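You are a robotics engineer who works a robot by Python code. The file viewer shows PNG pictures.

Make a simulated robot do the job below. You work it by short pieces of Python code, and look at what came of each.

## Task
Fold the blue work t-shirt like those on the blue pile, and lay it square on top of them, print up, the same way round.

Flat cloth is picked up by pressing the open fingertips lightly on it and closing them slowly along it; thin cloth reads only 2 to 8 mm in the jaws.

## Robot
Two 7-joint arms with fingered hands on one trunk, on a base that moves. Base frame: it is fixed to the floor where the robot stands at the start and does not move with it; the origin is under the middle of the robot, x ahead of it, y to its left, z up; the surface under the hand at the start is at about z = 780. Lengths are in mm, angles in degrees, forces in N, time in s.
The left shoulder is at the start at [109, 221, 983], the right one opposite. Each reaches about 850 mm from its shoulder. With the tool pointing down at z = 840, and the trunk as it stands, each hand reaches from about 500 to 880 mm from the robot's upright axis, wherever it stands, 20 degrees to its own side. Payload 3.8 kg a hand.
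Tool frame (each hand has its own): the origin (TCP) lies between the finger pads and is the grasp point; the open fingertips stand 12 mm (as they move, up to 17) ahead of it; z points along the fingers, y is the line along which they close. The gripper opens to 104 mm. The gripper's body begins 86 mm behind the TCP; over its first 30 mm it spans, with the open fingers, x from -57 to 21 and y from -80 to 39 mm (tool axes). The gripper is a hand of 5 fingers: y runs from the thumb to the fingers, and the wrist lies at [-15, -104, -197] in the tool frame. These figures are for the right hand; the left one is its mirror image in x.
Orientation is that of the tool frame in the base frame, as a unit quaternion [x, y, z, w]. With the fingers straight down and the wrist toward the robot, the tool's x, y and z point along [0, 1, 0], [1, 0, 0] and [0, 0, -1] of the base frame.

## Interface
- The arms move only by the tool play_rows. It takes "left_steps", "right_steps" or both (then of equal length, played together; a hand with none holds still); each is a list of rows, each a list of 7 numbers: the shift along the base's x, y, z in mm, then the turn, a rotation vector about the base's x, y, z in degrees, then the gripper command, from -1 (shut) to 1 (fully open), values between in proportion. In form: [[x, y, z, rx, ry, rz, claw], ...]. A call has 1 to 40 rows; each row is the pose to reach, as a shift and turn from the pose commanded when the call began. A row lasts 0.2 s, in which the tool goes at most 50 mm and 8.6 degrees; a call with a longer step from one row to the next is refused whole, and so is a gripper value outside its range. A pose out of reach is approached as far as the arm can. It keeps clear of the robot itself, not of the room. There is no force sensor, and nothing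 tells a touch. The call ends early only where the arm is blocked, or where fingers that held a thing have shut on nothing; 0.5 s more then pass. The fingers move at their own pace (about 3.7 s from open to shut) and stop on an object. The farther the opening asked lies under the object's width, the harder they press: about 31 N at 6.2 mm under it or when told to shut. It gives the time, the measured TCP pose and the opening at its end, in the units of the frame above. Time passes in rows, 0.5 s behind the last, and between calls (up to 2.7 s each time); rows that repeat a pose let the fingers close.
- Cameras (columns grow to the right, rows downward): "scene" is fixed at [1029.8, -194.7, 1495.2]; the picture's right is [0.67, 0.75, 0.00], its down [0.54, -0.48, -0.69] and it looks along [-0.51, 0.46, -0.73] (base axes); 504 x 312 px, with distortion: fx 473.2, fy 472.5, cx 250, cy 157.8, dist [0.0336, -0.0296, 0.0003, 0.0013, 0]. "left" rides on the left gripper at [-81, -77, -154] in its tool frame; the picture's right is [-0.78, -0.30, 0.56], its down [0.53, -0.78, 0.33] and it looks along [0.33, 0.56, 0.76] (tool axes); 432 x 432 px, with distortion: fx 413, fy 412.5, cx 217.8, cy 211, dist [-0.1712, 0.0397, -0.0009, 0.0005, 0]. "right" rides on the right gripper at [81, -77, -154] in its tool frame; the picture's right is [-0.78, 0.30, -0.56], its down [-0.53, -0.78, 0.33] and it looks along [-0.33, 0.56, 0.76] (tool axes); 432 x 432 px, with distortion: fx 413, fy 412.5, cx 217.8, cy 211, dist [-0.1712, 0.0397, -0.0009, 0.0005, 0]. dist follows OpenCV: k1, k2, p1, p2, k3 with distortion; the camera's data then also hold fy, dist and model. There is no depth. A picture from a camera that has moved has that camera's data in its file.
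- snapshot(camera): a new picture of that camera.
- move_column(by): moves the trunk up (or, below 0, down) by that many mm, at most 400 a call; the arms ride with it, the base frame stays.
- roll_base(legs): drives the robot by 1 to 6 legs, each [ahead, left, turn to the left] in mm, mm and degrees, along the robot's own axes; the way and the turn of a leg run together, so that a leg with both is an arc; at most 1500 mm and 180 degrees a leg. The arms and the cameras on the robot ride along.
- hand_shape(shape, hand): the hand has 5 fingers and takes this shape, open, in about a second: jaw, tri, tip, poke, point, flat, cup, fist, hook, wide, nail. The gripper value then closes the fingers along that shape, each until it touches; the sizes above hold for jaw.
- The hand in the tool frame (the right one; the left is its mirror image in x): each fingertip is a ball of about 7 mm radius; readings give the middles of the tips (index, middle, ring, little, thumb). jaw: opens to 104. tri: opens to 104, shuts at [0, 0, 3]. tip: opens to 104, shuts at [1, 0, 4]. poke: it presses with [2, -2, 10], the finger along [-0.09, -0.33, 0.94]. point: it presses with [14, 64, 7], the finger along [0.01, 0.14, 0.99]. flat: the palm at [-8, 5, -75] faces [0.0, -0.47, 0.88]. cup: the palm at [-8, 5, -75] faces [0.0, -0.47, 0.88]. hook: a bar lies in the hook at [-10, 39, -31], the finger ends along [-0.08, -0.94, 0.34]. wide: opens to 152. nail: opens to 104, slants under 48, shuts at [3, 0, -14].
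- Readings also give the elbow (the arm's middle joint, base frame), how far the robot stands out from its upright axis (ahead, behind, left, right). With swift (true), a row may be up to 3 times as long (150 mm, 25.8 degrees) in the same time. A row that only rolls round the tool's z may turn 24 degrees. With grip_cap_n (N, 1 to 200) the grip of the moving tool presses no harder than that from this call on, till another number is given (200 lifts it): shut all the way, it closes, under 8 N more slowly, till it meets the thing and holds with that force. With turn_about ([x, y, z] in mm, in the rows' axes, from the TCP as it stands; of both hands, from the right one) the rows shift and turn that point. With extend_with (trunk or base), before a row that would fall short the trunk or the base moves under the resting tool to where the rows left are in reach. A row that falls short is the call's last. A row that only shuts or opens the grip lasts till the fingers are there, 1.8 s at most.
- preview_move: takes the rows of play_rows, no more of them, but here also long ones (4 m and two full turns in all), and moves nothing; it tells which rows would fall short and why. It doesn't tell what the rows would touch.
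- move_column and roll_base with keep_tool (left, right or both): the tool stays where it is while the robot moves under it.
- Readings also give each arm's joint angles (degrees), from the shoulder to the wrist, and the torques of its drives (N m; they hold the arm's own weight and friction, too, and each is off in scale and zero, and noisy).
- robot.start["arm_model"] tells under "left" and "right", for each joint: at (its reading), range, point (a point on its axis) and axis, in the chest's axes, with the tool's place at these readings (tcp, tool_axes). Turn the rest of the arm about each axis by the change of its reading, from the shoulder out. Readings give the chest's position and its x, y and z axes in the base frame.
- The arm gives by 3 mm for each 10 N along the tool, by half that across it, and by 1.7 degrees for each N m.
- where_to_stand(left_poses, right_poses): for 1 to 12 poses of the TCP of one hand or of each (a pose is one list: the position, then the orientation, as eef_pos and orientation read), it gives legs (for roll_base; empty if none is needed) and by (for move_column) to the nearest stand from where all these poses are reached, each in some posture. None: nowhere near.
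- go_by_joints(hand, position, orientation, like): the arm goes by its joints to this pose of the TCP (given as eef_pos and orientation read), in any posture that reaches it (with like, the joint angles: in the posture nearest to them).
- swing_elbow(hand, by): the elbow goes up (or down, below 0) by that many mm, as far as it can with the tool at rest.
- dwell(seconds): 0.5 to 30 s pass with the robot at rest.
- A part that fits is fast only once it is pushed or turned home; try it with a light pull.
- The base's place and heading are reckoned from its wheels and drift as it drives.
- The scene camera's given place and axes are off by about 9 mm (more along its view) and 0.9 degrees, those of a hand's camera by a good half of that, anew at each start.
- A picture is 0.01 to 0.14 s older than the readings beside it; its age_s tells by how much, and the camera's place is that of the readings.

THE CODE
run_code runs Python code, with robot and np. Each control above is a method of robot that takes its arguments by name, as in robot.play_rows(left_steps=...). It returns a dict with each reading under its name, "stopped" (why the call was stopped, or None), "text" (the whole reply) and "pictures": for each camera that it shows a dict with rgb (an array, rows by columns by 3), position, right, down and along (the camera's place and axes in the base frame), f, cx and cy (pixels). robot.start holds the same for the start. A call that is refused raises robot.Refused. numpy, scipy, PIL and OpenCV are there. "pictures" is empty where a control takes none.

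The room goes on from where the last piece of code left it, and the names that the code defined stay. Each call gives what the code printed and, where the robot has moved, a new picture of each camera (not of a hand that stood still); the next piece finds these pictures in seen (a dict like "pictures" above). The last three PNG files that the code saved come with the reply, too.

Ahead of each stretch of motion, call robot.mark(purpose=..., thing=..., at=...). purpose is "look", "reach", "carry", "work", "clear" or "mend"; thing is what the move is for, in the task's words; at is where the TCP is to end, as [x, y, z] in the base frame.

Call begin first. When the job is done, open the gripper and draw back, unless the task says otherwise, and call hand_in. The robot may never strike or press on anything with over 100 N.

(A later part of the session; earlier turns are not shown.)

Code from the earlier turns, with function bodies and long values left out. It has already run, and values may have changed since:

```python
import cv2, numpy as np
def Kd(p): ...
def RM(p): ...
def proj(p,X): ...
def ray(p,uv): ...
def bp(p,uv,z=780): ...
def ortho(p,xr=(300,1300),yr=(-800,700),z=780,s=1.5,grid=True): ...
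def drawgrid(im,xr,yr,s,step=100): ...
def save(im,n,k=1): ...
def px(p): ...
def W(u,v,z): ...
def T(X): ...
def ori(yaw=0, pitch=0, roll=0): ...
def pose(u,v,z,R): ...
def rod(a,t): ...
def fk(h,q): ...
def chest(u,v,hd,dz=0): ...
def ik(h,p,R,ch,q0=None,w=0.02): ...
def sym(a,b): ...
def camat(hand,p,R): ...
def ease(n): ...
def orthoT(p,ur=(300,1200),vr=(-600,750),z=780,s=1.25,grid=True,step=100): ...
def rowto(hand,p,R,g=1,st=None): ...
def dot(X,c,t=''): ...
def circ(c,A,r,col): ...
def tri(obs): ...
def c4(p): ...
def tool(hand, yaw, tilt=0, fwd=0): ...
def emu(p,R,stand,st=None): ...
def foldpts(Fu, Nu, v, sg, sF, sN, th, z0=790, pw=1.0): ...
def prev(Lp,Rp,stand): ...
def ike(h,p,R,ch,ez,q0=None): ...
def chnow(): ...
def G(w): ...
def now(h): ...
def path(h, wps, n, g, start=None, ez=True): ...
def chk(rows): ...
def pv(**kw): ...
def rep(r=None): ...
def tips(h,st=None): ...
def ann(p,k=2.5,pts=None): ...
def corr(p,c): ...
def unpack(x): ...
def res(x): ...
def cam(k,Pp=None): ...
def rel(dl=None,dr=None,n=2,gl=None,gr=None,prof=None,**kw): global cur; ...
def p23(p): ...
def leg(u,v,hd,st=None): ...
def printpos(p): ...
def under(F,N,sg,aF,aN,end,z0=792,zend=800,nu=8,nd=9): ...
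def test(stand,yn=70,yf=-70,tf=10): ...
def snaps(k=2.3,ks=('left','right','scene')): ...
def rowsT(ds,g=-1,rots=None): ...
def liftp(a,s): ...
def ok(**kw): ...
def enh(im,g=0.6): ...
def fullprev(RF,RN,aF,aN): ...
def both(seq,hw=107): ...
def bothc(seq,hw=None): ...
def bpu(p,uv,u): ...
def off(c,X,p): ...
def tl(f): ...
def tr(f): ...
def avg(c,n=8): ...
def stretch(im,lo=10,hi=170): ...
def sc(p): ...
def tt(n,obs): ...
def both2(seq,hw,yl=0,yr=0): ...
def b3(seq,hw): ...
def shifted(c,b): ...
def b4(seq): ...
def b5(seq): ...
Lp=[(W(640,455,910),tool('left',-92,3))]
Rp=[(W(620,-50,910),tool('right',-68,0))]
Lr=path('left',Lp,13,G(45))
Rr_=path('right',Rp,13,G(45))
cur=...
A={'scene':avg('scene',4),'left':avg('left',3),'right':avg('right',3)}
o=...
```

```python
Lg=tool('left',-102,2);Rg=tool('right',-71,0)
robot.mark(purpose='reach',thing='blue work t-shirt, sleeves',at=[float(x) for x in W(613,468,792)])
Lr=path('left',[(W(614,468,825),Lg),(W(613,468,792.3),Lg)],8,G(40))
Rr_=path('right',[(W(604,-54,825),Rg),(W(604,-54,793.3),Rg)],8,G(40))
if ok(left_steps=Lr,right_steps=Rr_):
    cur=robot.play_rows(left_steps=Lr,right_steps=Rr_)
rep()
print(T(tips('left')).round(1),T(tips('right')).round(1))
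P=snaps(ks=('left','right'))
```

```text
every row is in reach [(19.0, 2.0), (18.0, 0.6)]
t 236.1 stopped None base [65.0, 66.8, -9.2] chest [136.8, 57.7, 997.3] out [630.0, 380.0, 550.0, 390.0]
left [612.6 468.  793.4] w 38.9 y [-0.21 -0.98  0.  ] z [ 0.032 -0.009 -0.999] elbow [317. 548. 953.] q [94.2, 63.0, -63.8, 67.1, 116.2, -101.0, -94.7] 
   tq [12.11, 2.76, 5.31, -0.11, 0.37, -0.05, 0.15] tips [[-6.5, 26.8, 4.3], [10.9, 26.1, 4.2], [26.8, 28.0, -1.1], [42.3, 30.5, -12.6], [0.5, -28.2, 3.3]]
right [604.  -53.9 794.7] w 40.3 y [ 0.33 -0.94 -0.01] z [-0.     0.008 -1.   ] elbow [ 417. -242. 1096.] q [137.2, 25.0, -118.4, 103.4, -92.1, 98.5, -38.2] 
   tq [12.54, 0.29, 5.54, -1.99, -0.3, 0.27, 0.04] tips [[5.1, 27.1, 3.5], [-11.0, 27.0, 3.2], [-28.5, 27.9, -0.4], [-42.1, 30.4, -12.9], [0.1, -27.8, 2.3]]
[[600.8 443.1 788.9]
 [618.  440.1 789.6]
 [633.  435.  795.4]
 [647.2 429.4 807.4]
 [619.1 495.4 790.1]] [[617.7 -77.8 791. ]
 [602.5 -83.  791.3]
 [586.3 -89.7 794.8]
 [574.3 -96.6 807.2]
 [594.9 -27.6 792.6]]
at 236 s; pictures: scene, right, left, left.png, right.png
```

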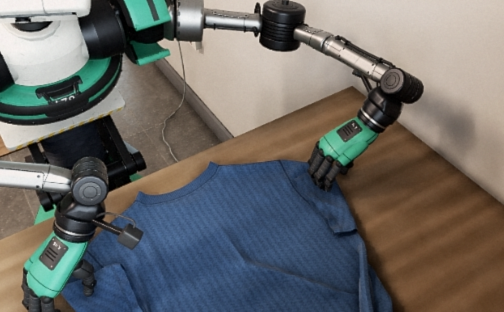

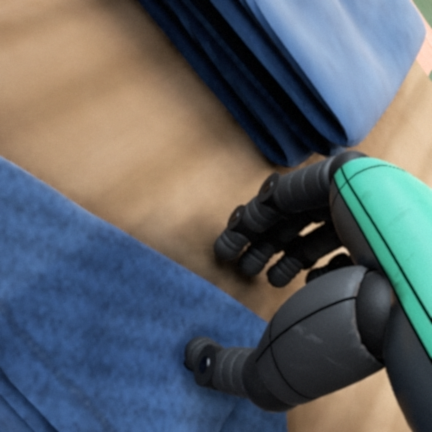

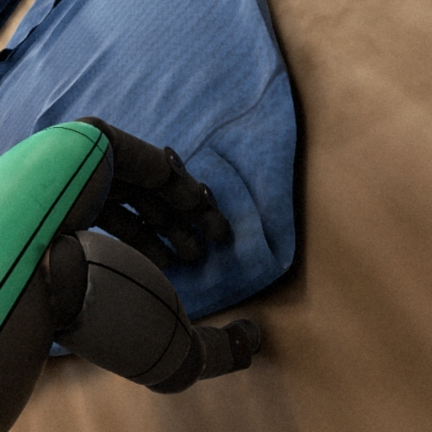

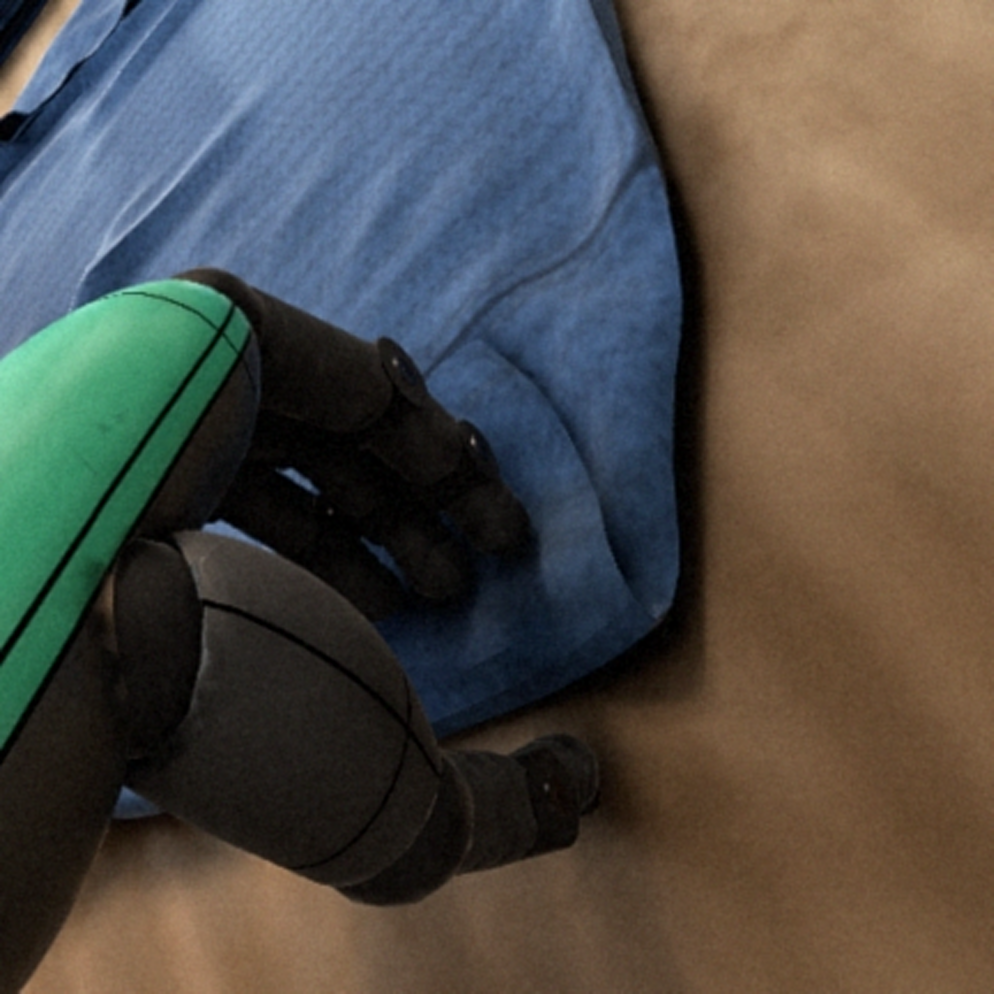

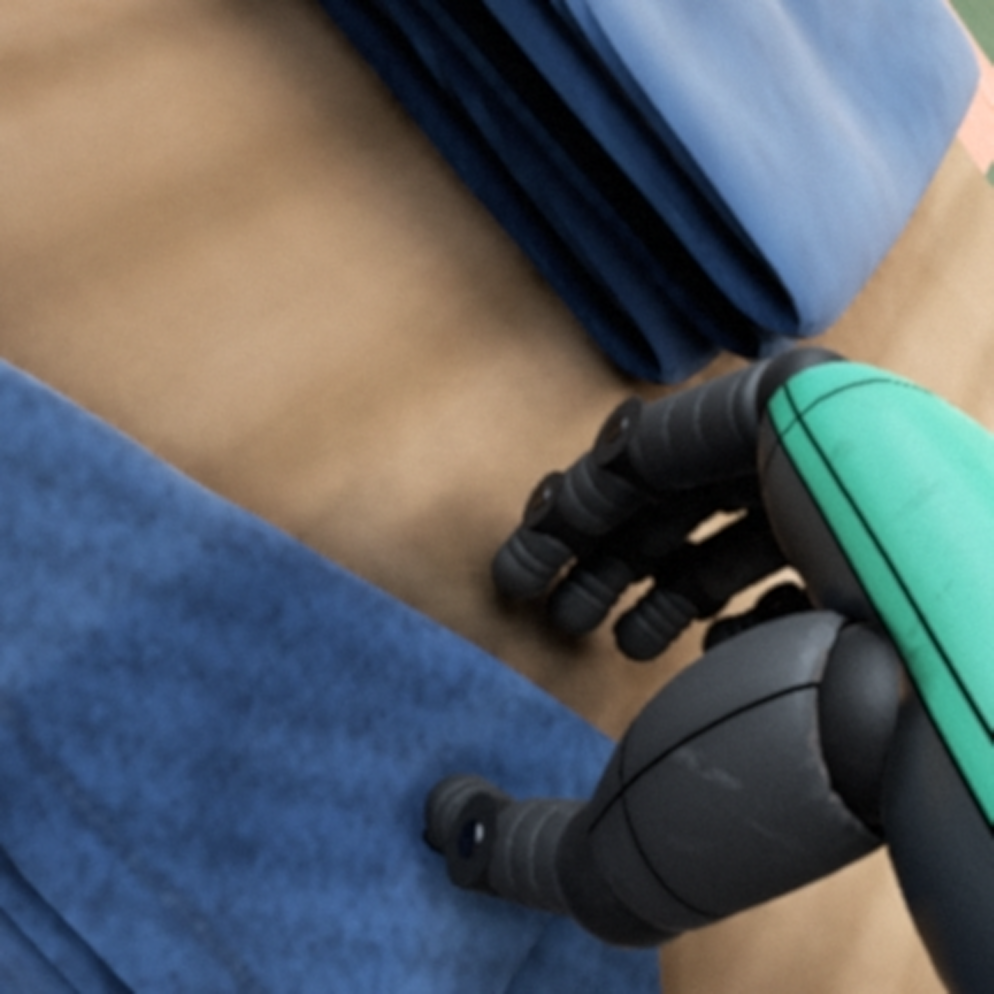

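```python
gs2=[G(w) for w in (33,26,19,12,5,0,0)]
rel((-3,-14,-0.5),(-4,11,-0.5),gl=gs2,gr=gs2,prof=[.2,.4,.6,.8,1,1,1])
rep()
P=snaps(ks=('left','right'))
```

```text
t 238.3 stopped None base [65.0, 66.8, -9.2] chest [137.2, 57.4, 997.1] out [630.0, 380.0, 530.0, 380.0]
left [610.7 453.6 793.6] w 5.0 y [-0.21 -0.98  0.  ] z [ 0.032 -0.009 -0.999] elbow [314. 550. 951.] q [93.4, 63.6, -63.4, 70.5, 116.6, -99.5, -92.5] 
   tq [11.99, 3.29, 5.1, -0.15, 0.2, -0.12, 0.22] tips [[-6.3, 10.7, 4.1], [10.9, 7.3, 1.7], [26.9, 5.3, 0.5], [42.3, 7.1, -11.4], [-2.2, -3.4, 0.0]]
right [599.2 -43.  793.8] w 3.2 y [ 0.33 -0.94 -0.  ] z [-0.003  0.003 -1.   ] elbow [ 419. -233. 1095.] q [136.8, 23.4, -117.6, 103.2, -91.3, 99.2, -36.9] 
   tq [13.59, 0.27, 6.23, -2.33, -0.34, 0.31, 0.02] tips [[6.4, 10.0, 3.8], [-11.9, 7.8, 2.9], [-27.8, 3.8, 0.6], [-43.2, 5.8, -13.4], [0.8, -5.0, 0.9]]
at 239 s; pictures: scene, right, left, left.png, right.png
```

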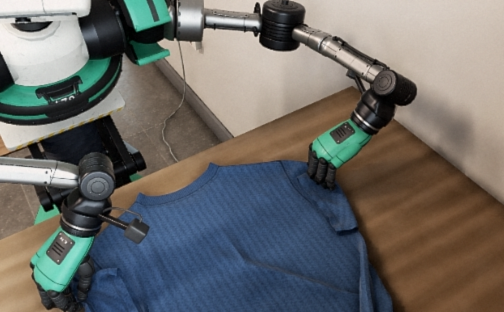

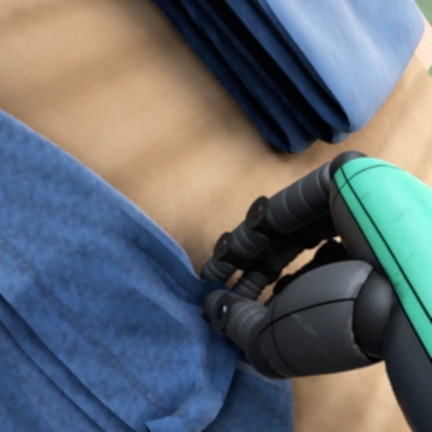

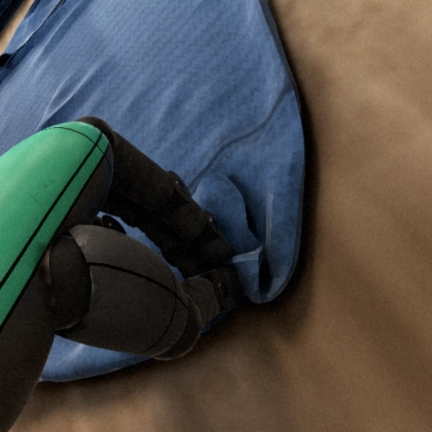

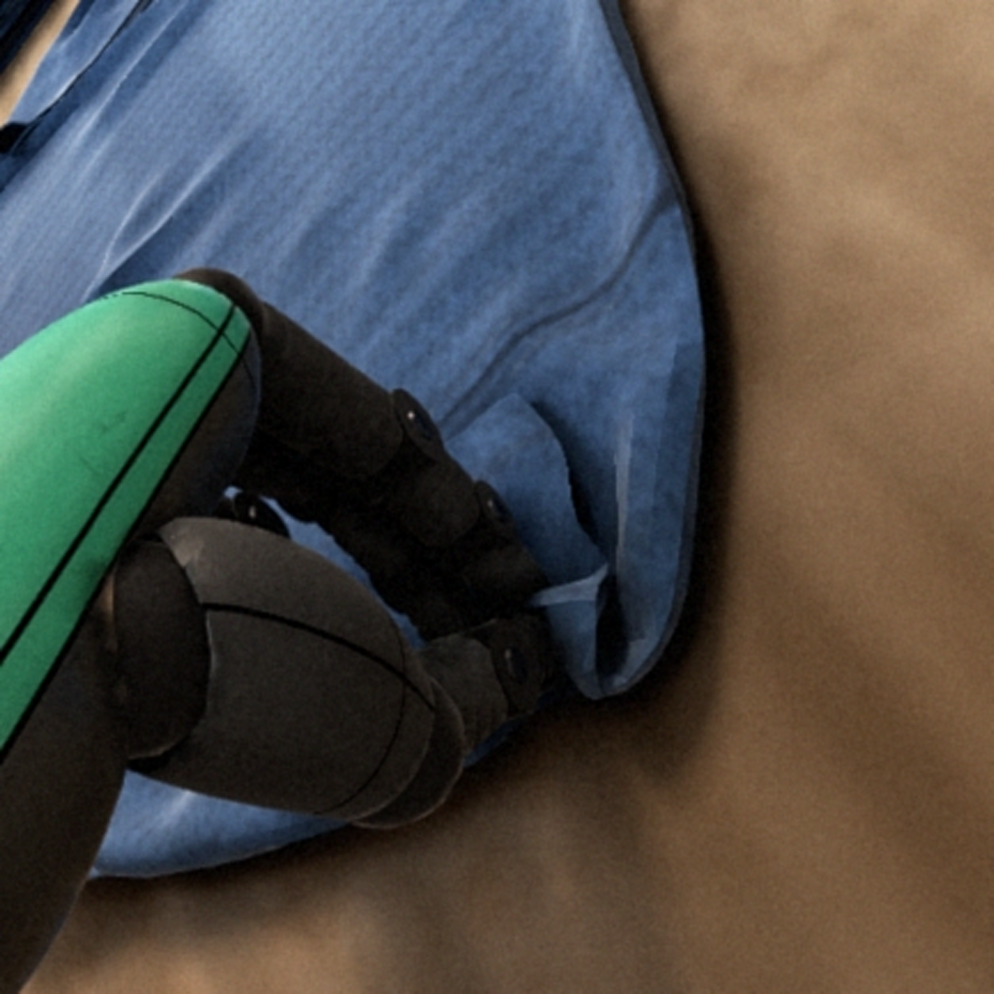

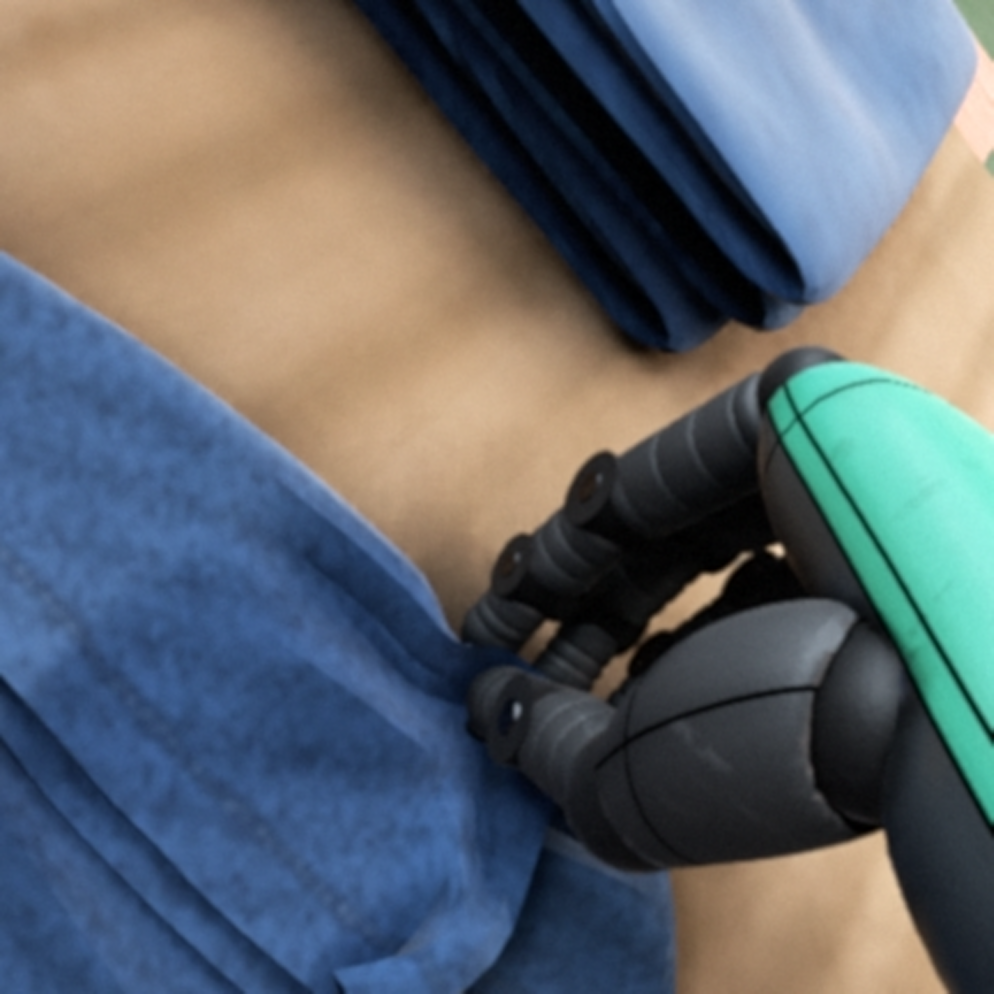

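```python
robot.mark(purpose='work',thing='blue work t-shirt, sides',at=[float(x) for x in W(610,350,905)])
Lr=path('left',[(W(610,455,818),Lg),(W(610,415,872),tool('left',-97,2)),(W(610,352,906),tool('left',-92,2))],10,-1)
Rr_=path('right',[(W(599,-46,816),Rg),(W(599,-10,866),tool('right',-73,0)),(W(599,45,896),tool('right',-75,0))],10,-1)
if ok(left_steps=Lr,right_steps=Rr_):
    cur=robot.play_rows(left_steps=Lr,right_steps=Rr_)
rep()
P=snaps()
```

```text
every row is in reach [(21.0, 1.5), (20.0, 0.6)]
t 241.2 stopped None base [65.0, 66.8, -9.2] chest [137.7, 57.6, 997.4] out [620.0, 380.0, 530.0, 360.0]
left [609.7 352.8 904.1] w 4.0 y [-0.03 -1.    0.  ] z [ 0.036 -0.006 -0.999] elbow [328. 543. 977.] q [102.9, 60.9, -60.1, 84.9, 118.2, -95.4, -62.2] 
   tq [13.57, 1.95, 6.84, -0.53, 0.61, 0.51, 0.18] tips [[-3.6, 11.9, 4.4], [10.0, 6.4, 2.7], [27.1, 3.6, -0.1], [41.9, 5.7, -11.5], [-1.4, -2.8, -0.4]]
right [599.3  45.8 894.8] w 0.0 y [ 0.26 -0.97 -0.01] z [-0.003  0.005 -1.   ] elbow [ 412. -149. 1139.] q [144.6, 6.9, -111.8, 84.8, -76.2, 108.3, -38.6] 
   tq [14.16, 3.12, 6.25, -3.7, -0.56, 0.35, 0.05] tips [[7.4, 8.0, 3.9], [-12.6, 6.6, 4.0], [-27.9, 0.8, 1.0], [-43.5, 3.3, -12.9], [-1.2, -3.2, 0.6]]
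at 241 s; pictures: scene, right, left, left.png, right.png, scene.png
```

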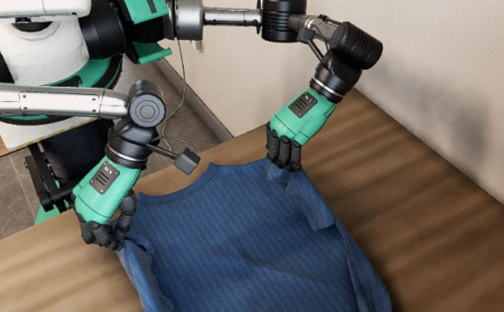

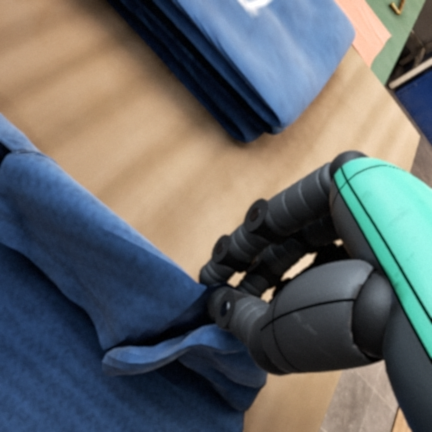

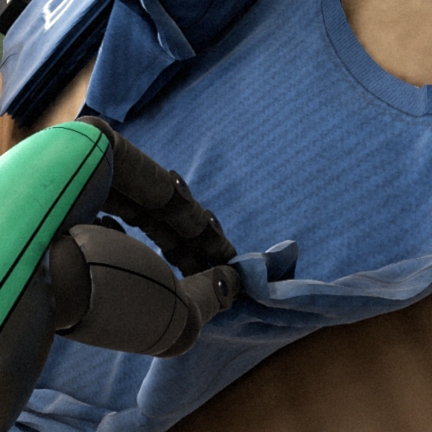

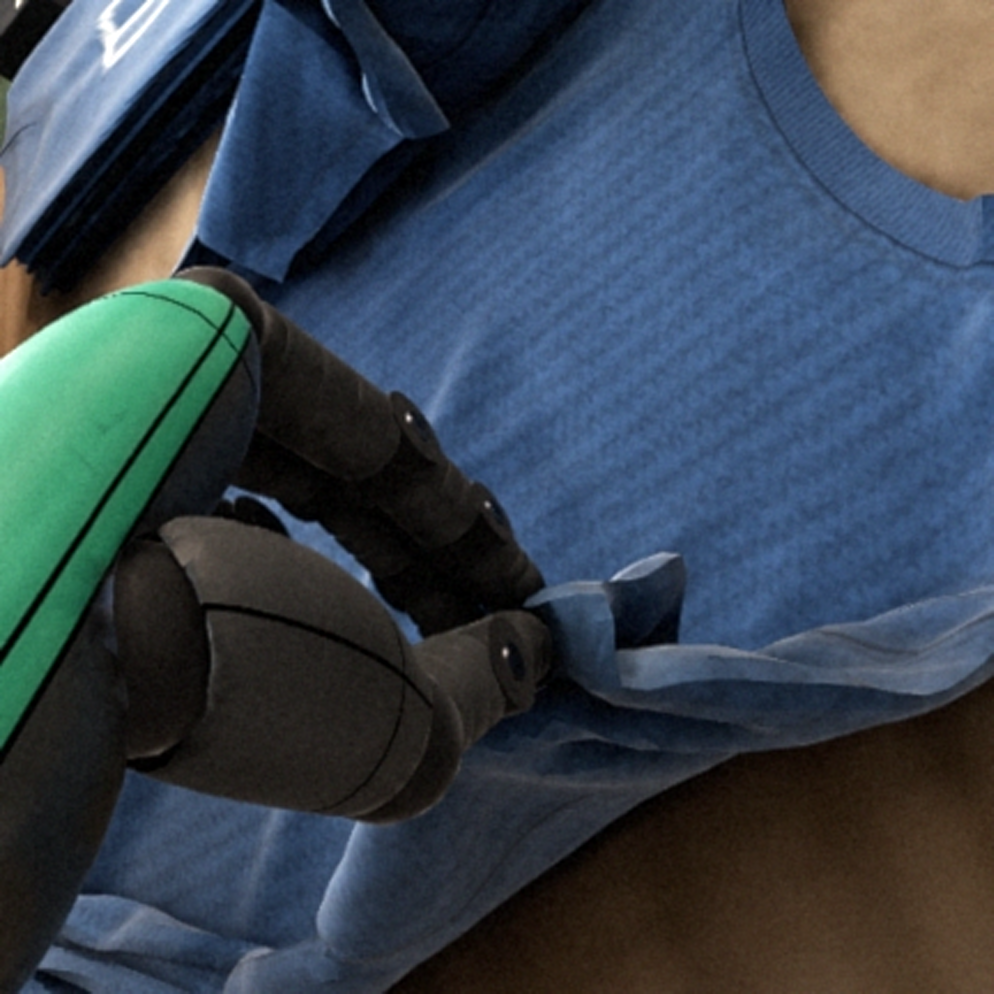

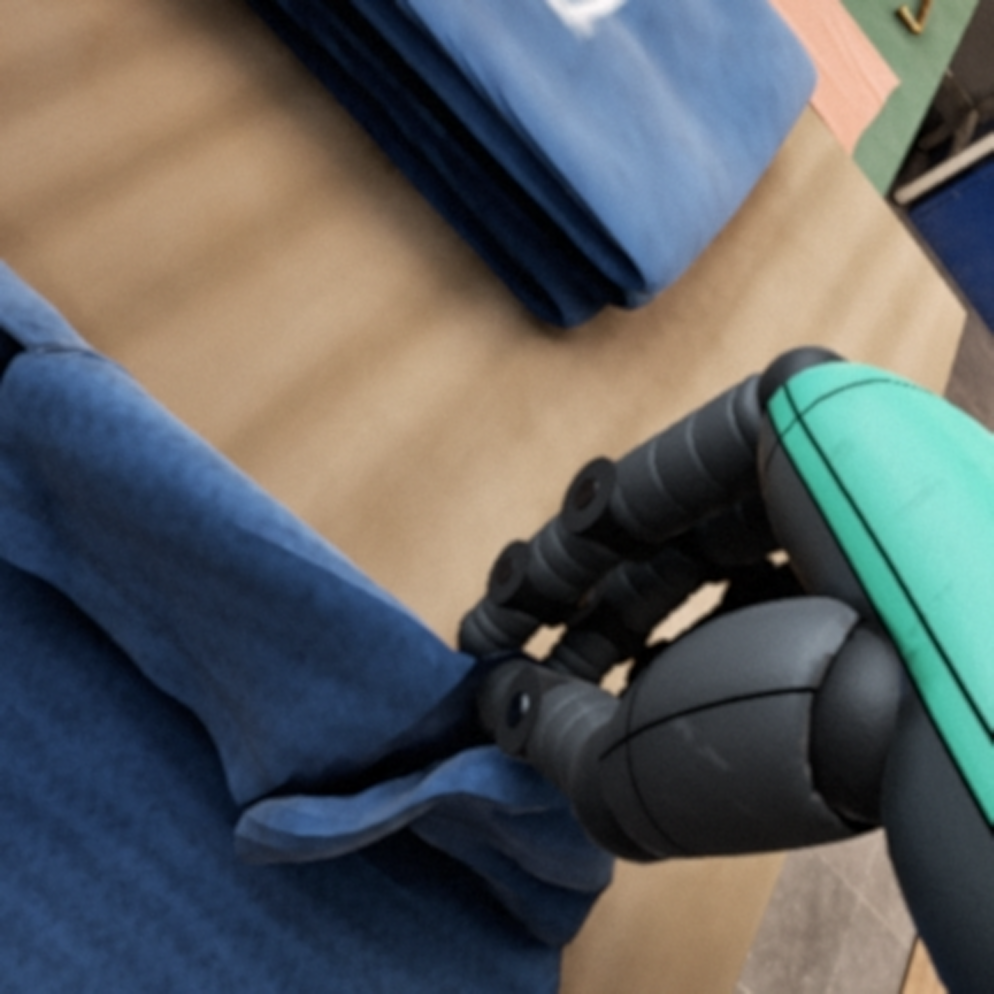

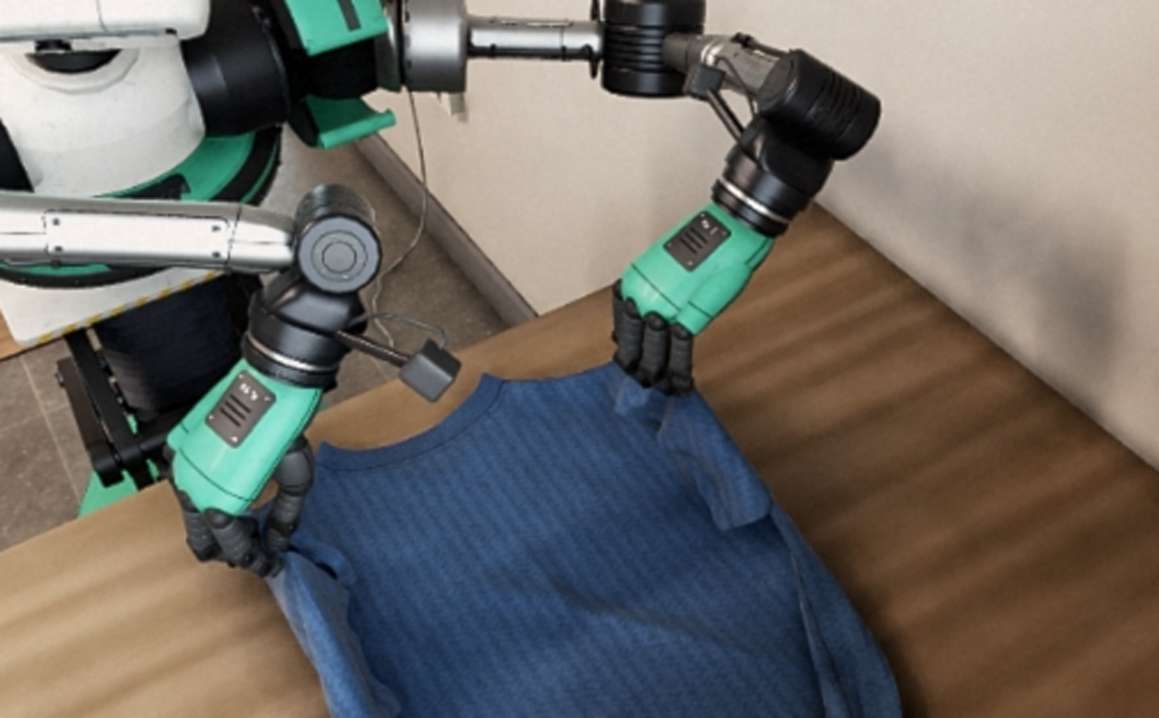

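```python
robot.mark(purpose='work',thing='blue work t-shirt, left side',at=[float(x) for x in W(610,222,815)])
Lr=path('left',[(W(610,298,890),tool('left',-87,2)),(W(610,250,850),tool('left',-83,2)),(W(610,222,815),tool('left',-80,2))],10,-1)
if ok(left_steps=Lr):
    cur=robot.play_rows(left_steps=Lr)
rep()
P=snaps(ks=('left','scene'))
save(stretch(orthoT(cam('scene',P),(380,950),(-50,500),z=788,s=0.7,step=50),0,170),'a.png')
```

```text
every row is in reach [(21.0, 1.6)]
t 243.8 stopped None base [65.0, 66.8, -9.2] chest [138.1, 57.5, 996.8] out [620.0, 380.0, 520.0, 360.0]
left [609.6 221.2 815.1] w 4.0 y [ 0.18 -0.98 -0.01] z [ 0.03   0.013 -0.999] elbow [347. 526. 947.] q [95.8, 55.5, -66.9, 101.8, 104.4, -71.7, -37.8] 
   tq [13.74, 2.15, 7.24, 0.01, 0.31, 0.78, 0.24] tips [[-3.6, 11.9, 4.4], [10.0, 6.4, 2.7], [27.1, 3.6, -0.1], [41.9, 5.7, -11.5], [-1.4, -2.8, -0.4]]
right [599.8  45.9 895. ] w 0.0 y [ 0.26 -0.97 -0.01] z [-0.003  0.005 -1.   ] elbow [ 412. -149. 1139.] q [144.7, 6.9, -111.8, 84.7, -76.2, 108.4, -38.7] 
   tq [14.44, 2.73, 5.68, -4.09, -0.46, 0.47, 0.03] tips [[7.4, 8.0, 3.9], [-12.6, 6.6, 4.0], [-27.9, 0.8, 1.0], [-43.5, 3.3, -12.9], [-1.2, -3.2, 0.6]]
at 244 s; pictures: scene, left, left.png, scene.png, a.png
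```

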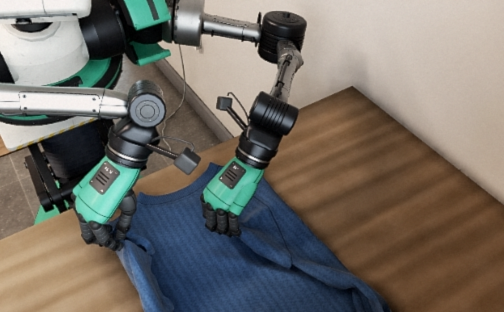

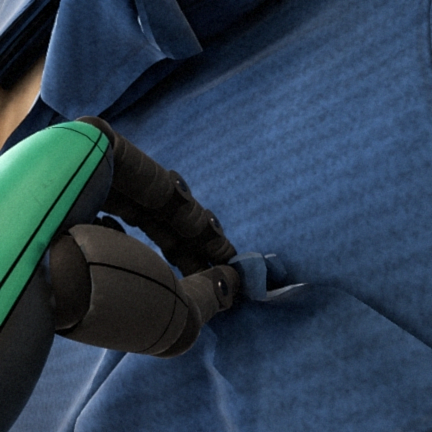

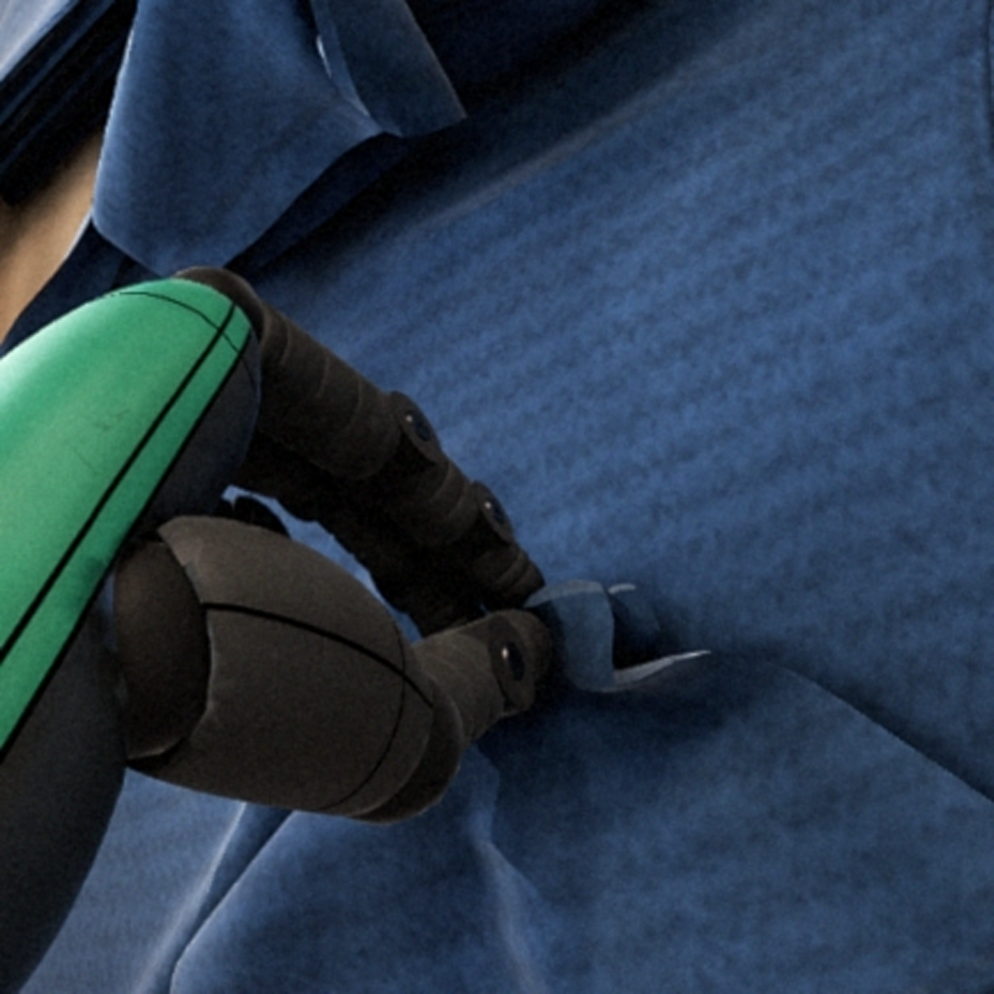

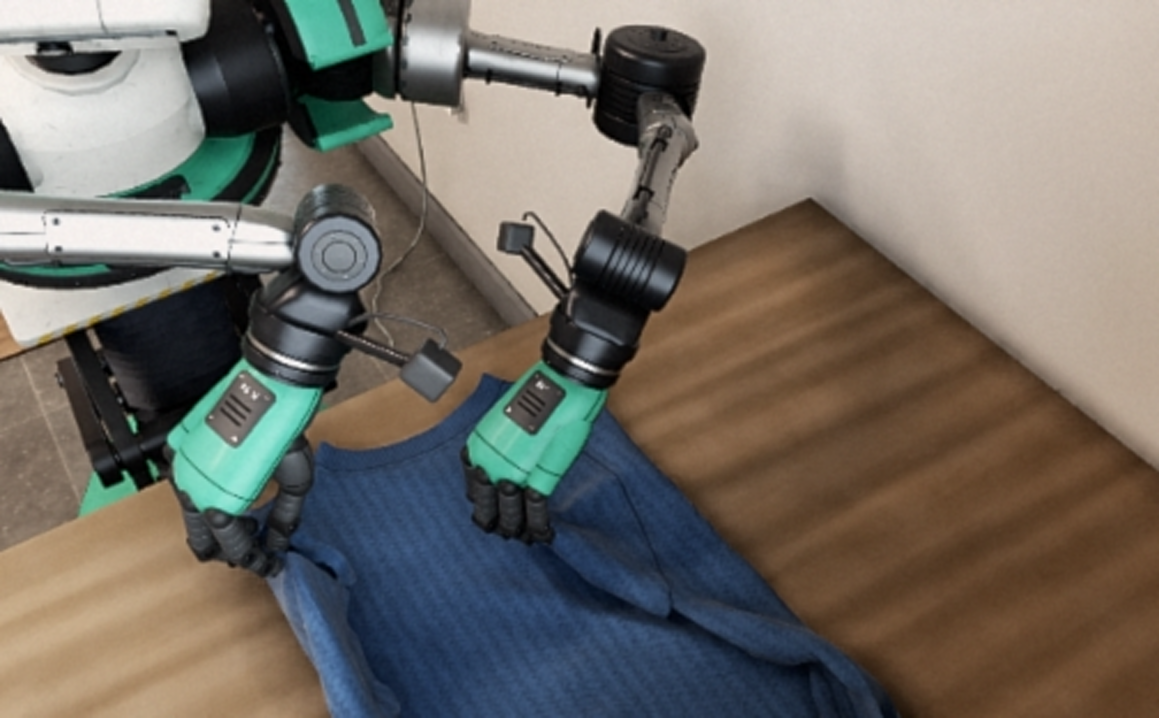

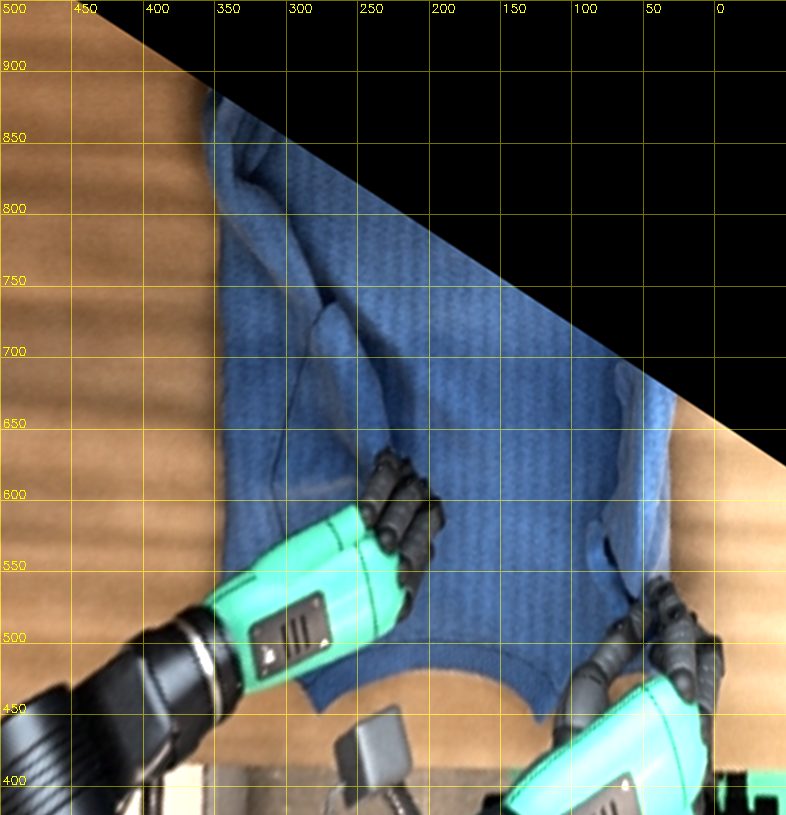

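```python
rel((-4,-26,-4),None,n=3,gl=-1)
P=snaps(ks=('scene',))
save(stretch(orthoT(cam('scene',P),(380,950),(-50,500),z=788,s=0.7,step=50),0,170),'a.png')
rep()
```

```text
t 245.1 stopped None base [65.0, 66.8, -9.2] chest [138.0, 57.6, 996.8] out [620.0, 380.0, 510.0, 360.0]
left [606.1 195.6 810.5] w 4.0 y [ 0.18 -0.98 -0.01] z [ 0.03   0.013 -0.999] elbow [358. 517. 943.] q [95.6, 52.8, -67.5, 102.9, 101.9, -70.4, -34.2] 
   tq [14.61, 1.02, 7.58, 0.08, 0.26, 0.76, 0.26] tips [[-3.6, 11.9, 4.4], [10.0, 6.4, 2.7], [27.1, 3.6, -0.1], [41.9, 5.7, -11.5], [-1.4, -2.8, -0.4]]
right [599.7  45.9 895. ] w 0.0 y [ 0.26 -0.97 -0.01] z [-0.003  0.005 -1.   ] elbow [ 412. -149. 1139.] q [144.7, 6.9, -111.8, 84.7, -76.2, 108.4, -38.7] 
   tq [13.96, 2.62, 5.88, -4.22, -0.44, 0.45, 0.09] tips [[7.4, 8.0, 3.9], [-12.6, 6.6, 4.0], [-27.9, 0.8, 1.0], [-43.5, 3.3, -12.9], [-1.2, -3.2, 0.6]]
at 245 s; pictures: scene, left, scene.png, a.png
```

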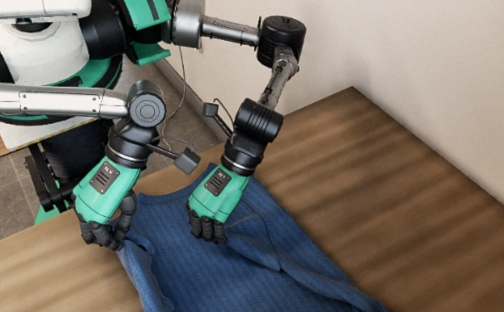

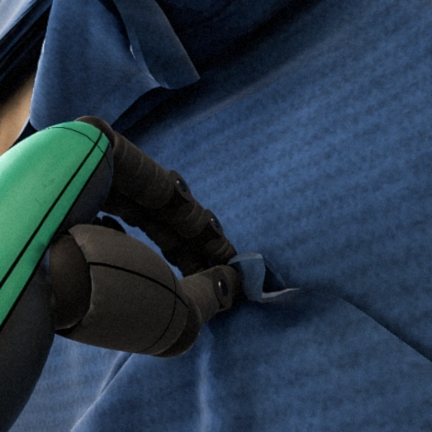

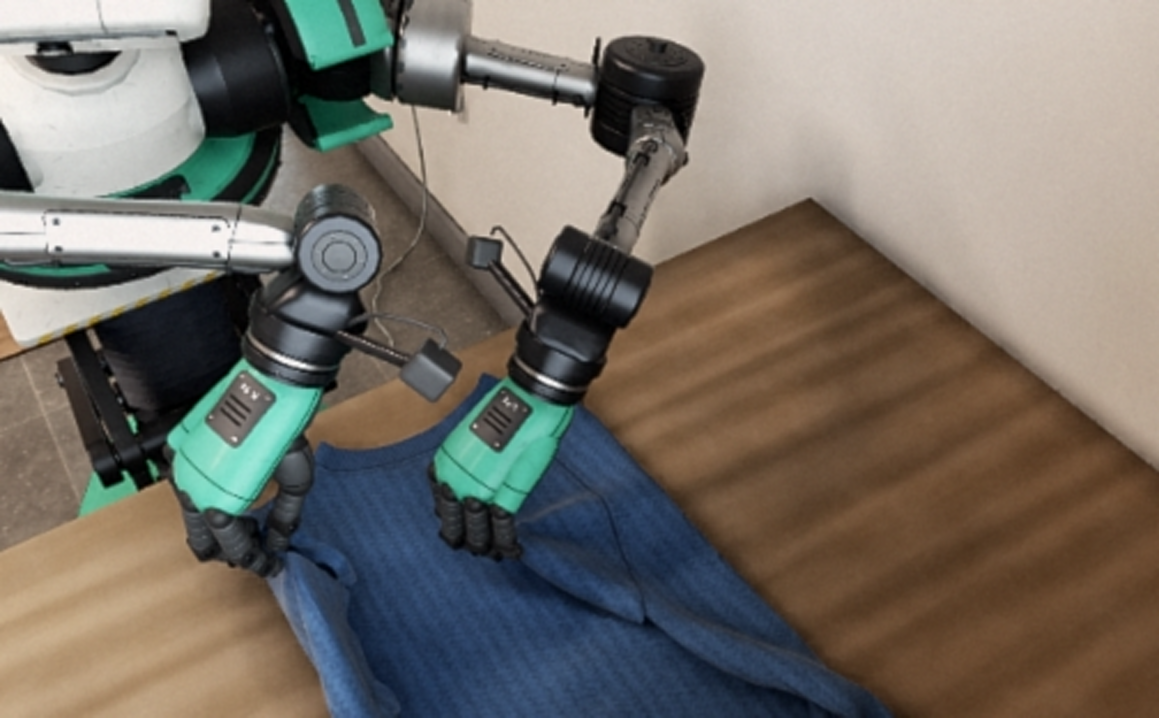

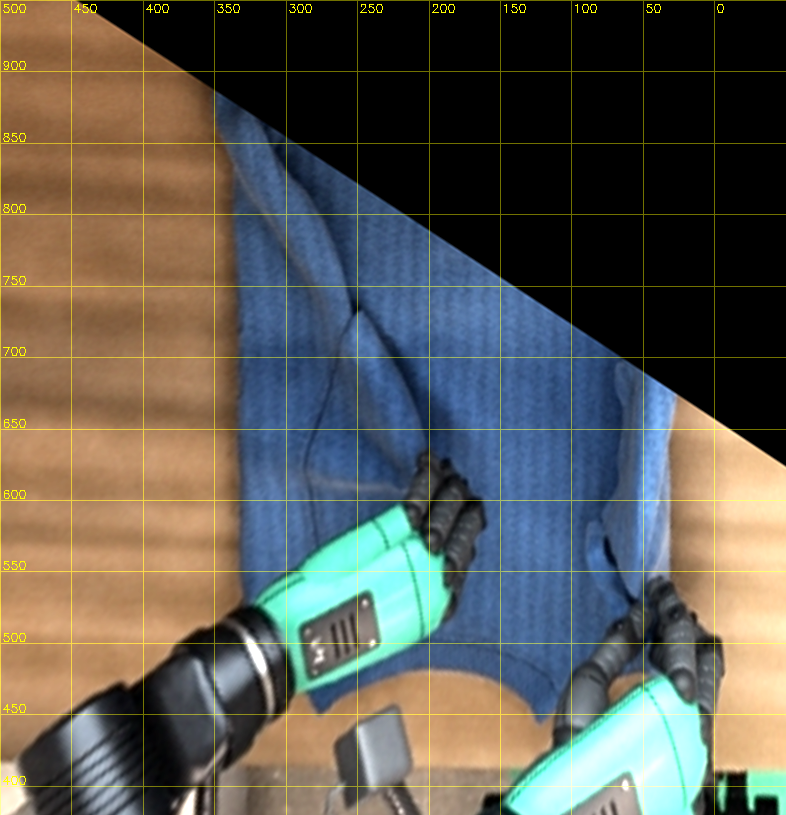

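```python
robot.mark(purpose='clear',thing='blue work t-shirt, left side',at=[float(x) for x in W(560,420,960)])
rel((0,-8,8),None,gl=[G(14),G(26),G(36),G(40)],n=4)
Lr=path('left',[(W(600,200,870),tool('left',-78,2)),(W(570,430,960),tool('left',-55,0))],10,G(40))
assert ok(left_steps=Lr)
cur=robot.play_rows(left_steps=Lr)
for y,f in((-70,0),(-66,-6),(-60,-6),(-55,0)):
    Rr_=path('right',[(W(597,100,886),tool('right',-73,0,f/2)),(W(595,150,850),tool('right',y,0,f)),(W(593,180,818),tool('right',y,0,f))],10,-1)
    if ok(right_steps=Rr_): break
else: raise SystemExit
print(y,f)
robot.mark(purpose='work',thing='blue work t-shirt, right side',at=[float(x) for x in W(593,180,818)])
cur=robot.play_rows(right_steps=Rr_)
rep()
P=snaps()
```

```text
every row is in reach [(39.0, 3.4)]
every row is in reach [(20.0, 0.9)]
-70 0
t 251.7 stopped None base [65.0, 66.8, -9.2] chest [137.2, 57.7, 997.6] out [580.0, 380.0, 570.0, 360.0]
left [569.8 430.2 959.7] w 36.7 y [ 0.57 -0.82 -0.  ] z [-0.003  0.001 -1.   ] elbow [241. 583. 997.] q [109.2, 79.6, -59.8, 96.6, 114.8, -88.3, -32.0] 
   tq [9.74, 1.05, 6.59, -1.32, 0.31, 0.74, 0.19] tips [[-6.0, 27.0, 4.8], [11.1, 26.7, 4.1], [27.8, 27.7, 0.0], [43.0, 29.7, -12.1], [0.8, -28.1, 2.6]]
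right [592.9 179.4 817.6] w 0.0 y [ 0.34 -0.94  0.  ] z [-0.001 -0.004 -1.   ] elbow [ 431.  -36. 1041.] q [123.6, -15.5, -100.8, 61.6, -94.1, 114.0, -38.7] 
   tq [14.63, 2.68, 5.55, -2.04, -0.43, 0.32, 0.08] tips [[7.4, 8.0, 3.9], [-12.6, 6.6, 4.0], [-27.9, 0.8, 1.0], [-43.5, 3.3, -12.9], [-0.8, -1.9, 0.6]]
at 252 s; pictures: scene, right, left, left.png, right.png, scene.png
```

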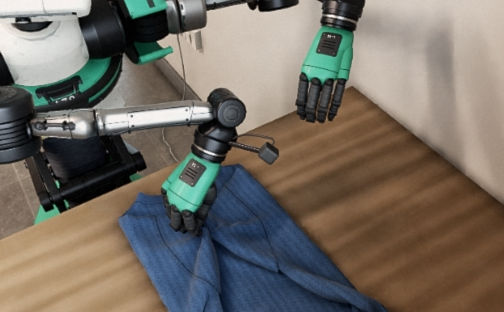

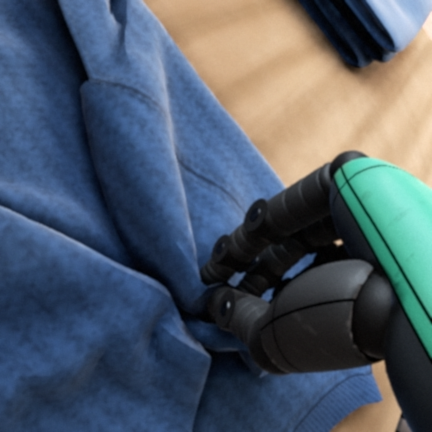

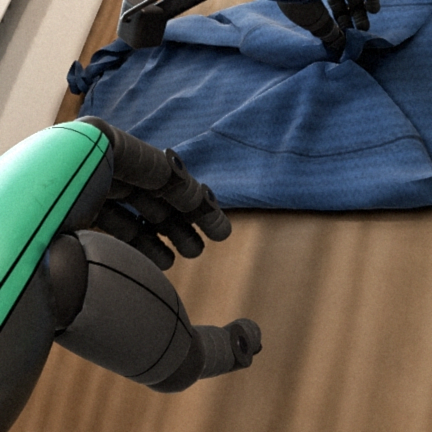

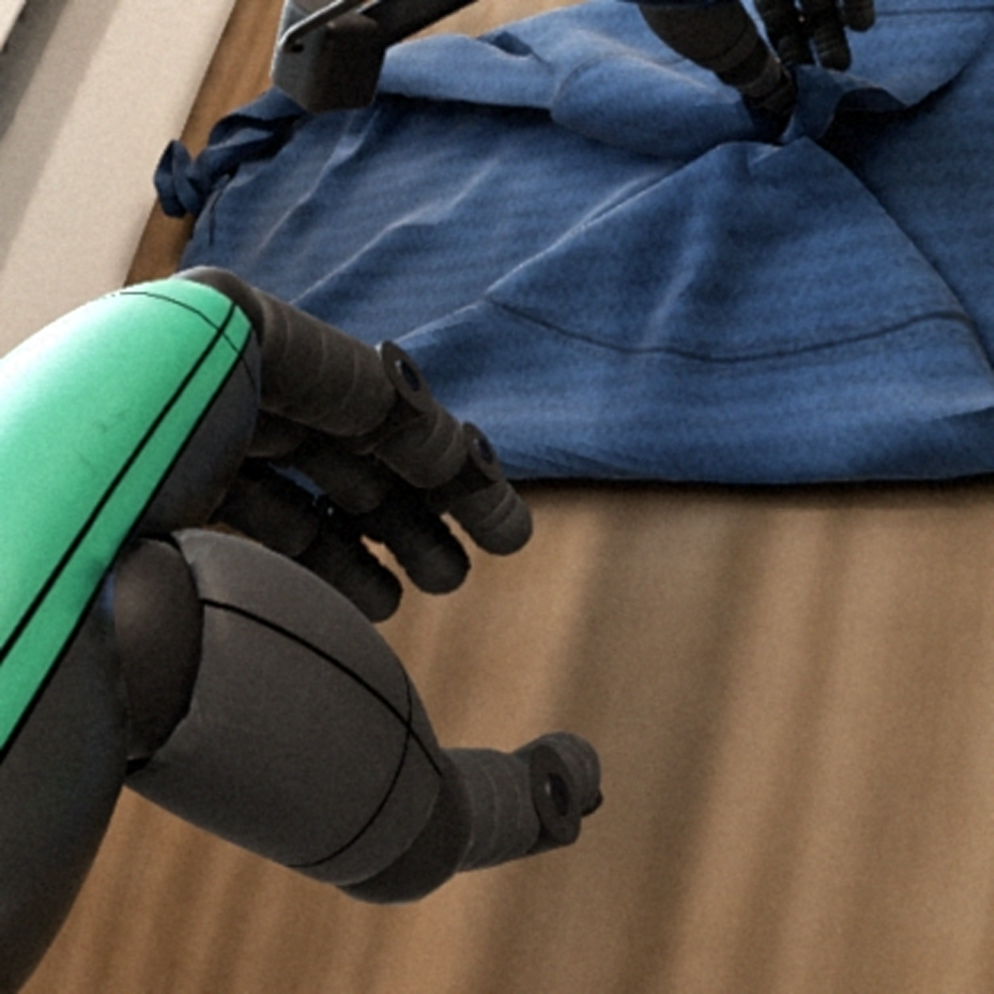

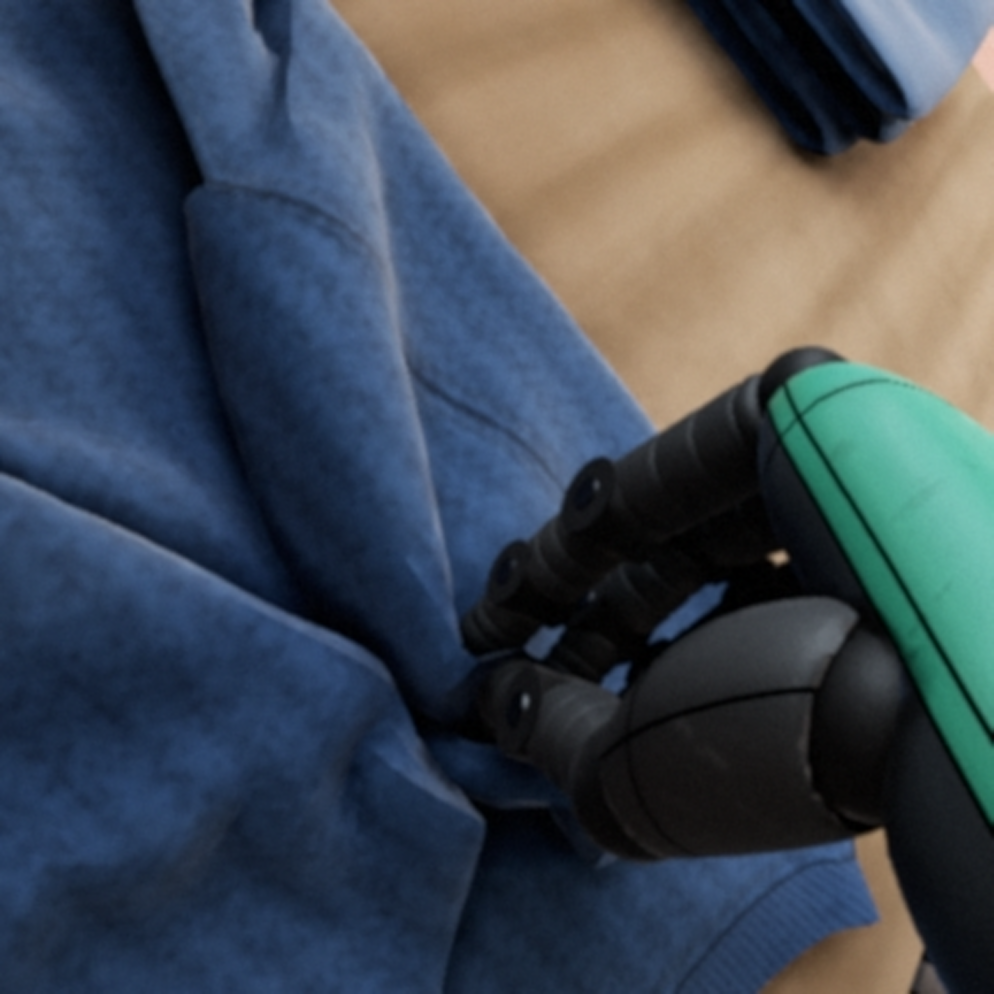

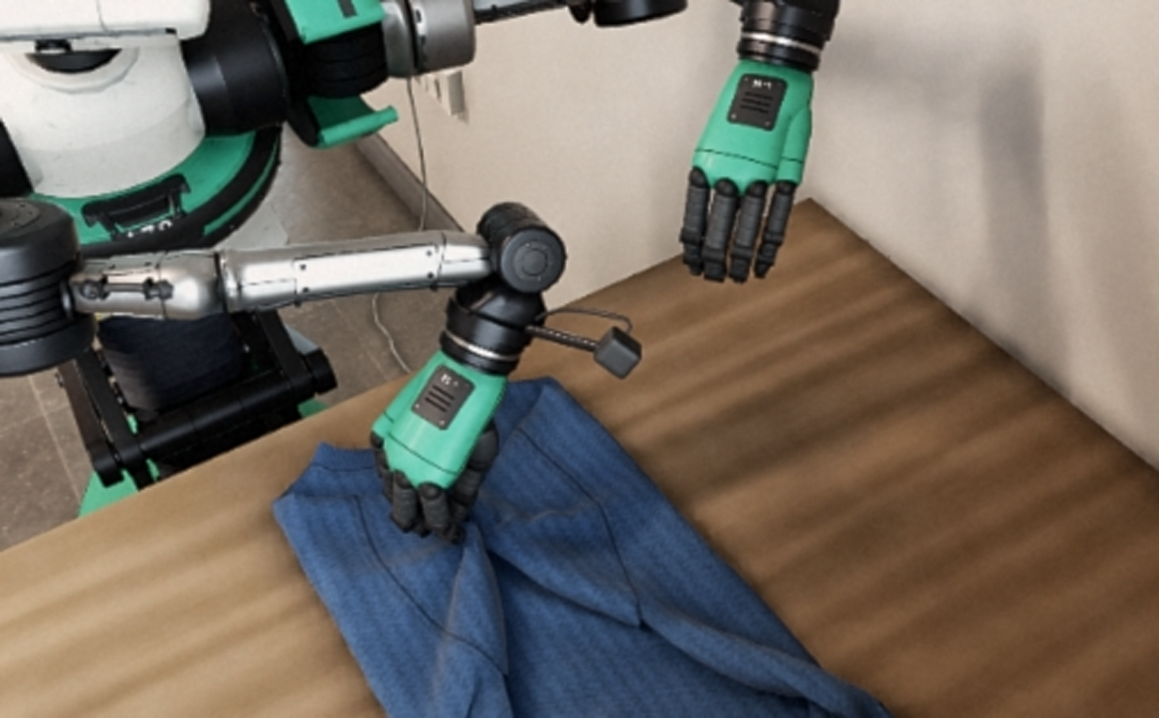

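```python
o=[orthoT(cam(k,P),(380,1130),(-50,450),z=788,s=0.8,step=50) for k in ('scene','left','right')]
save(stretch(np.hstack(o),0,170),'a.png')
```

```text
at 252 s; pictures: a.png
```

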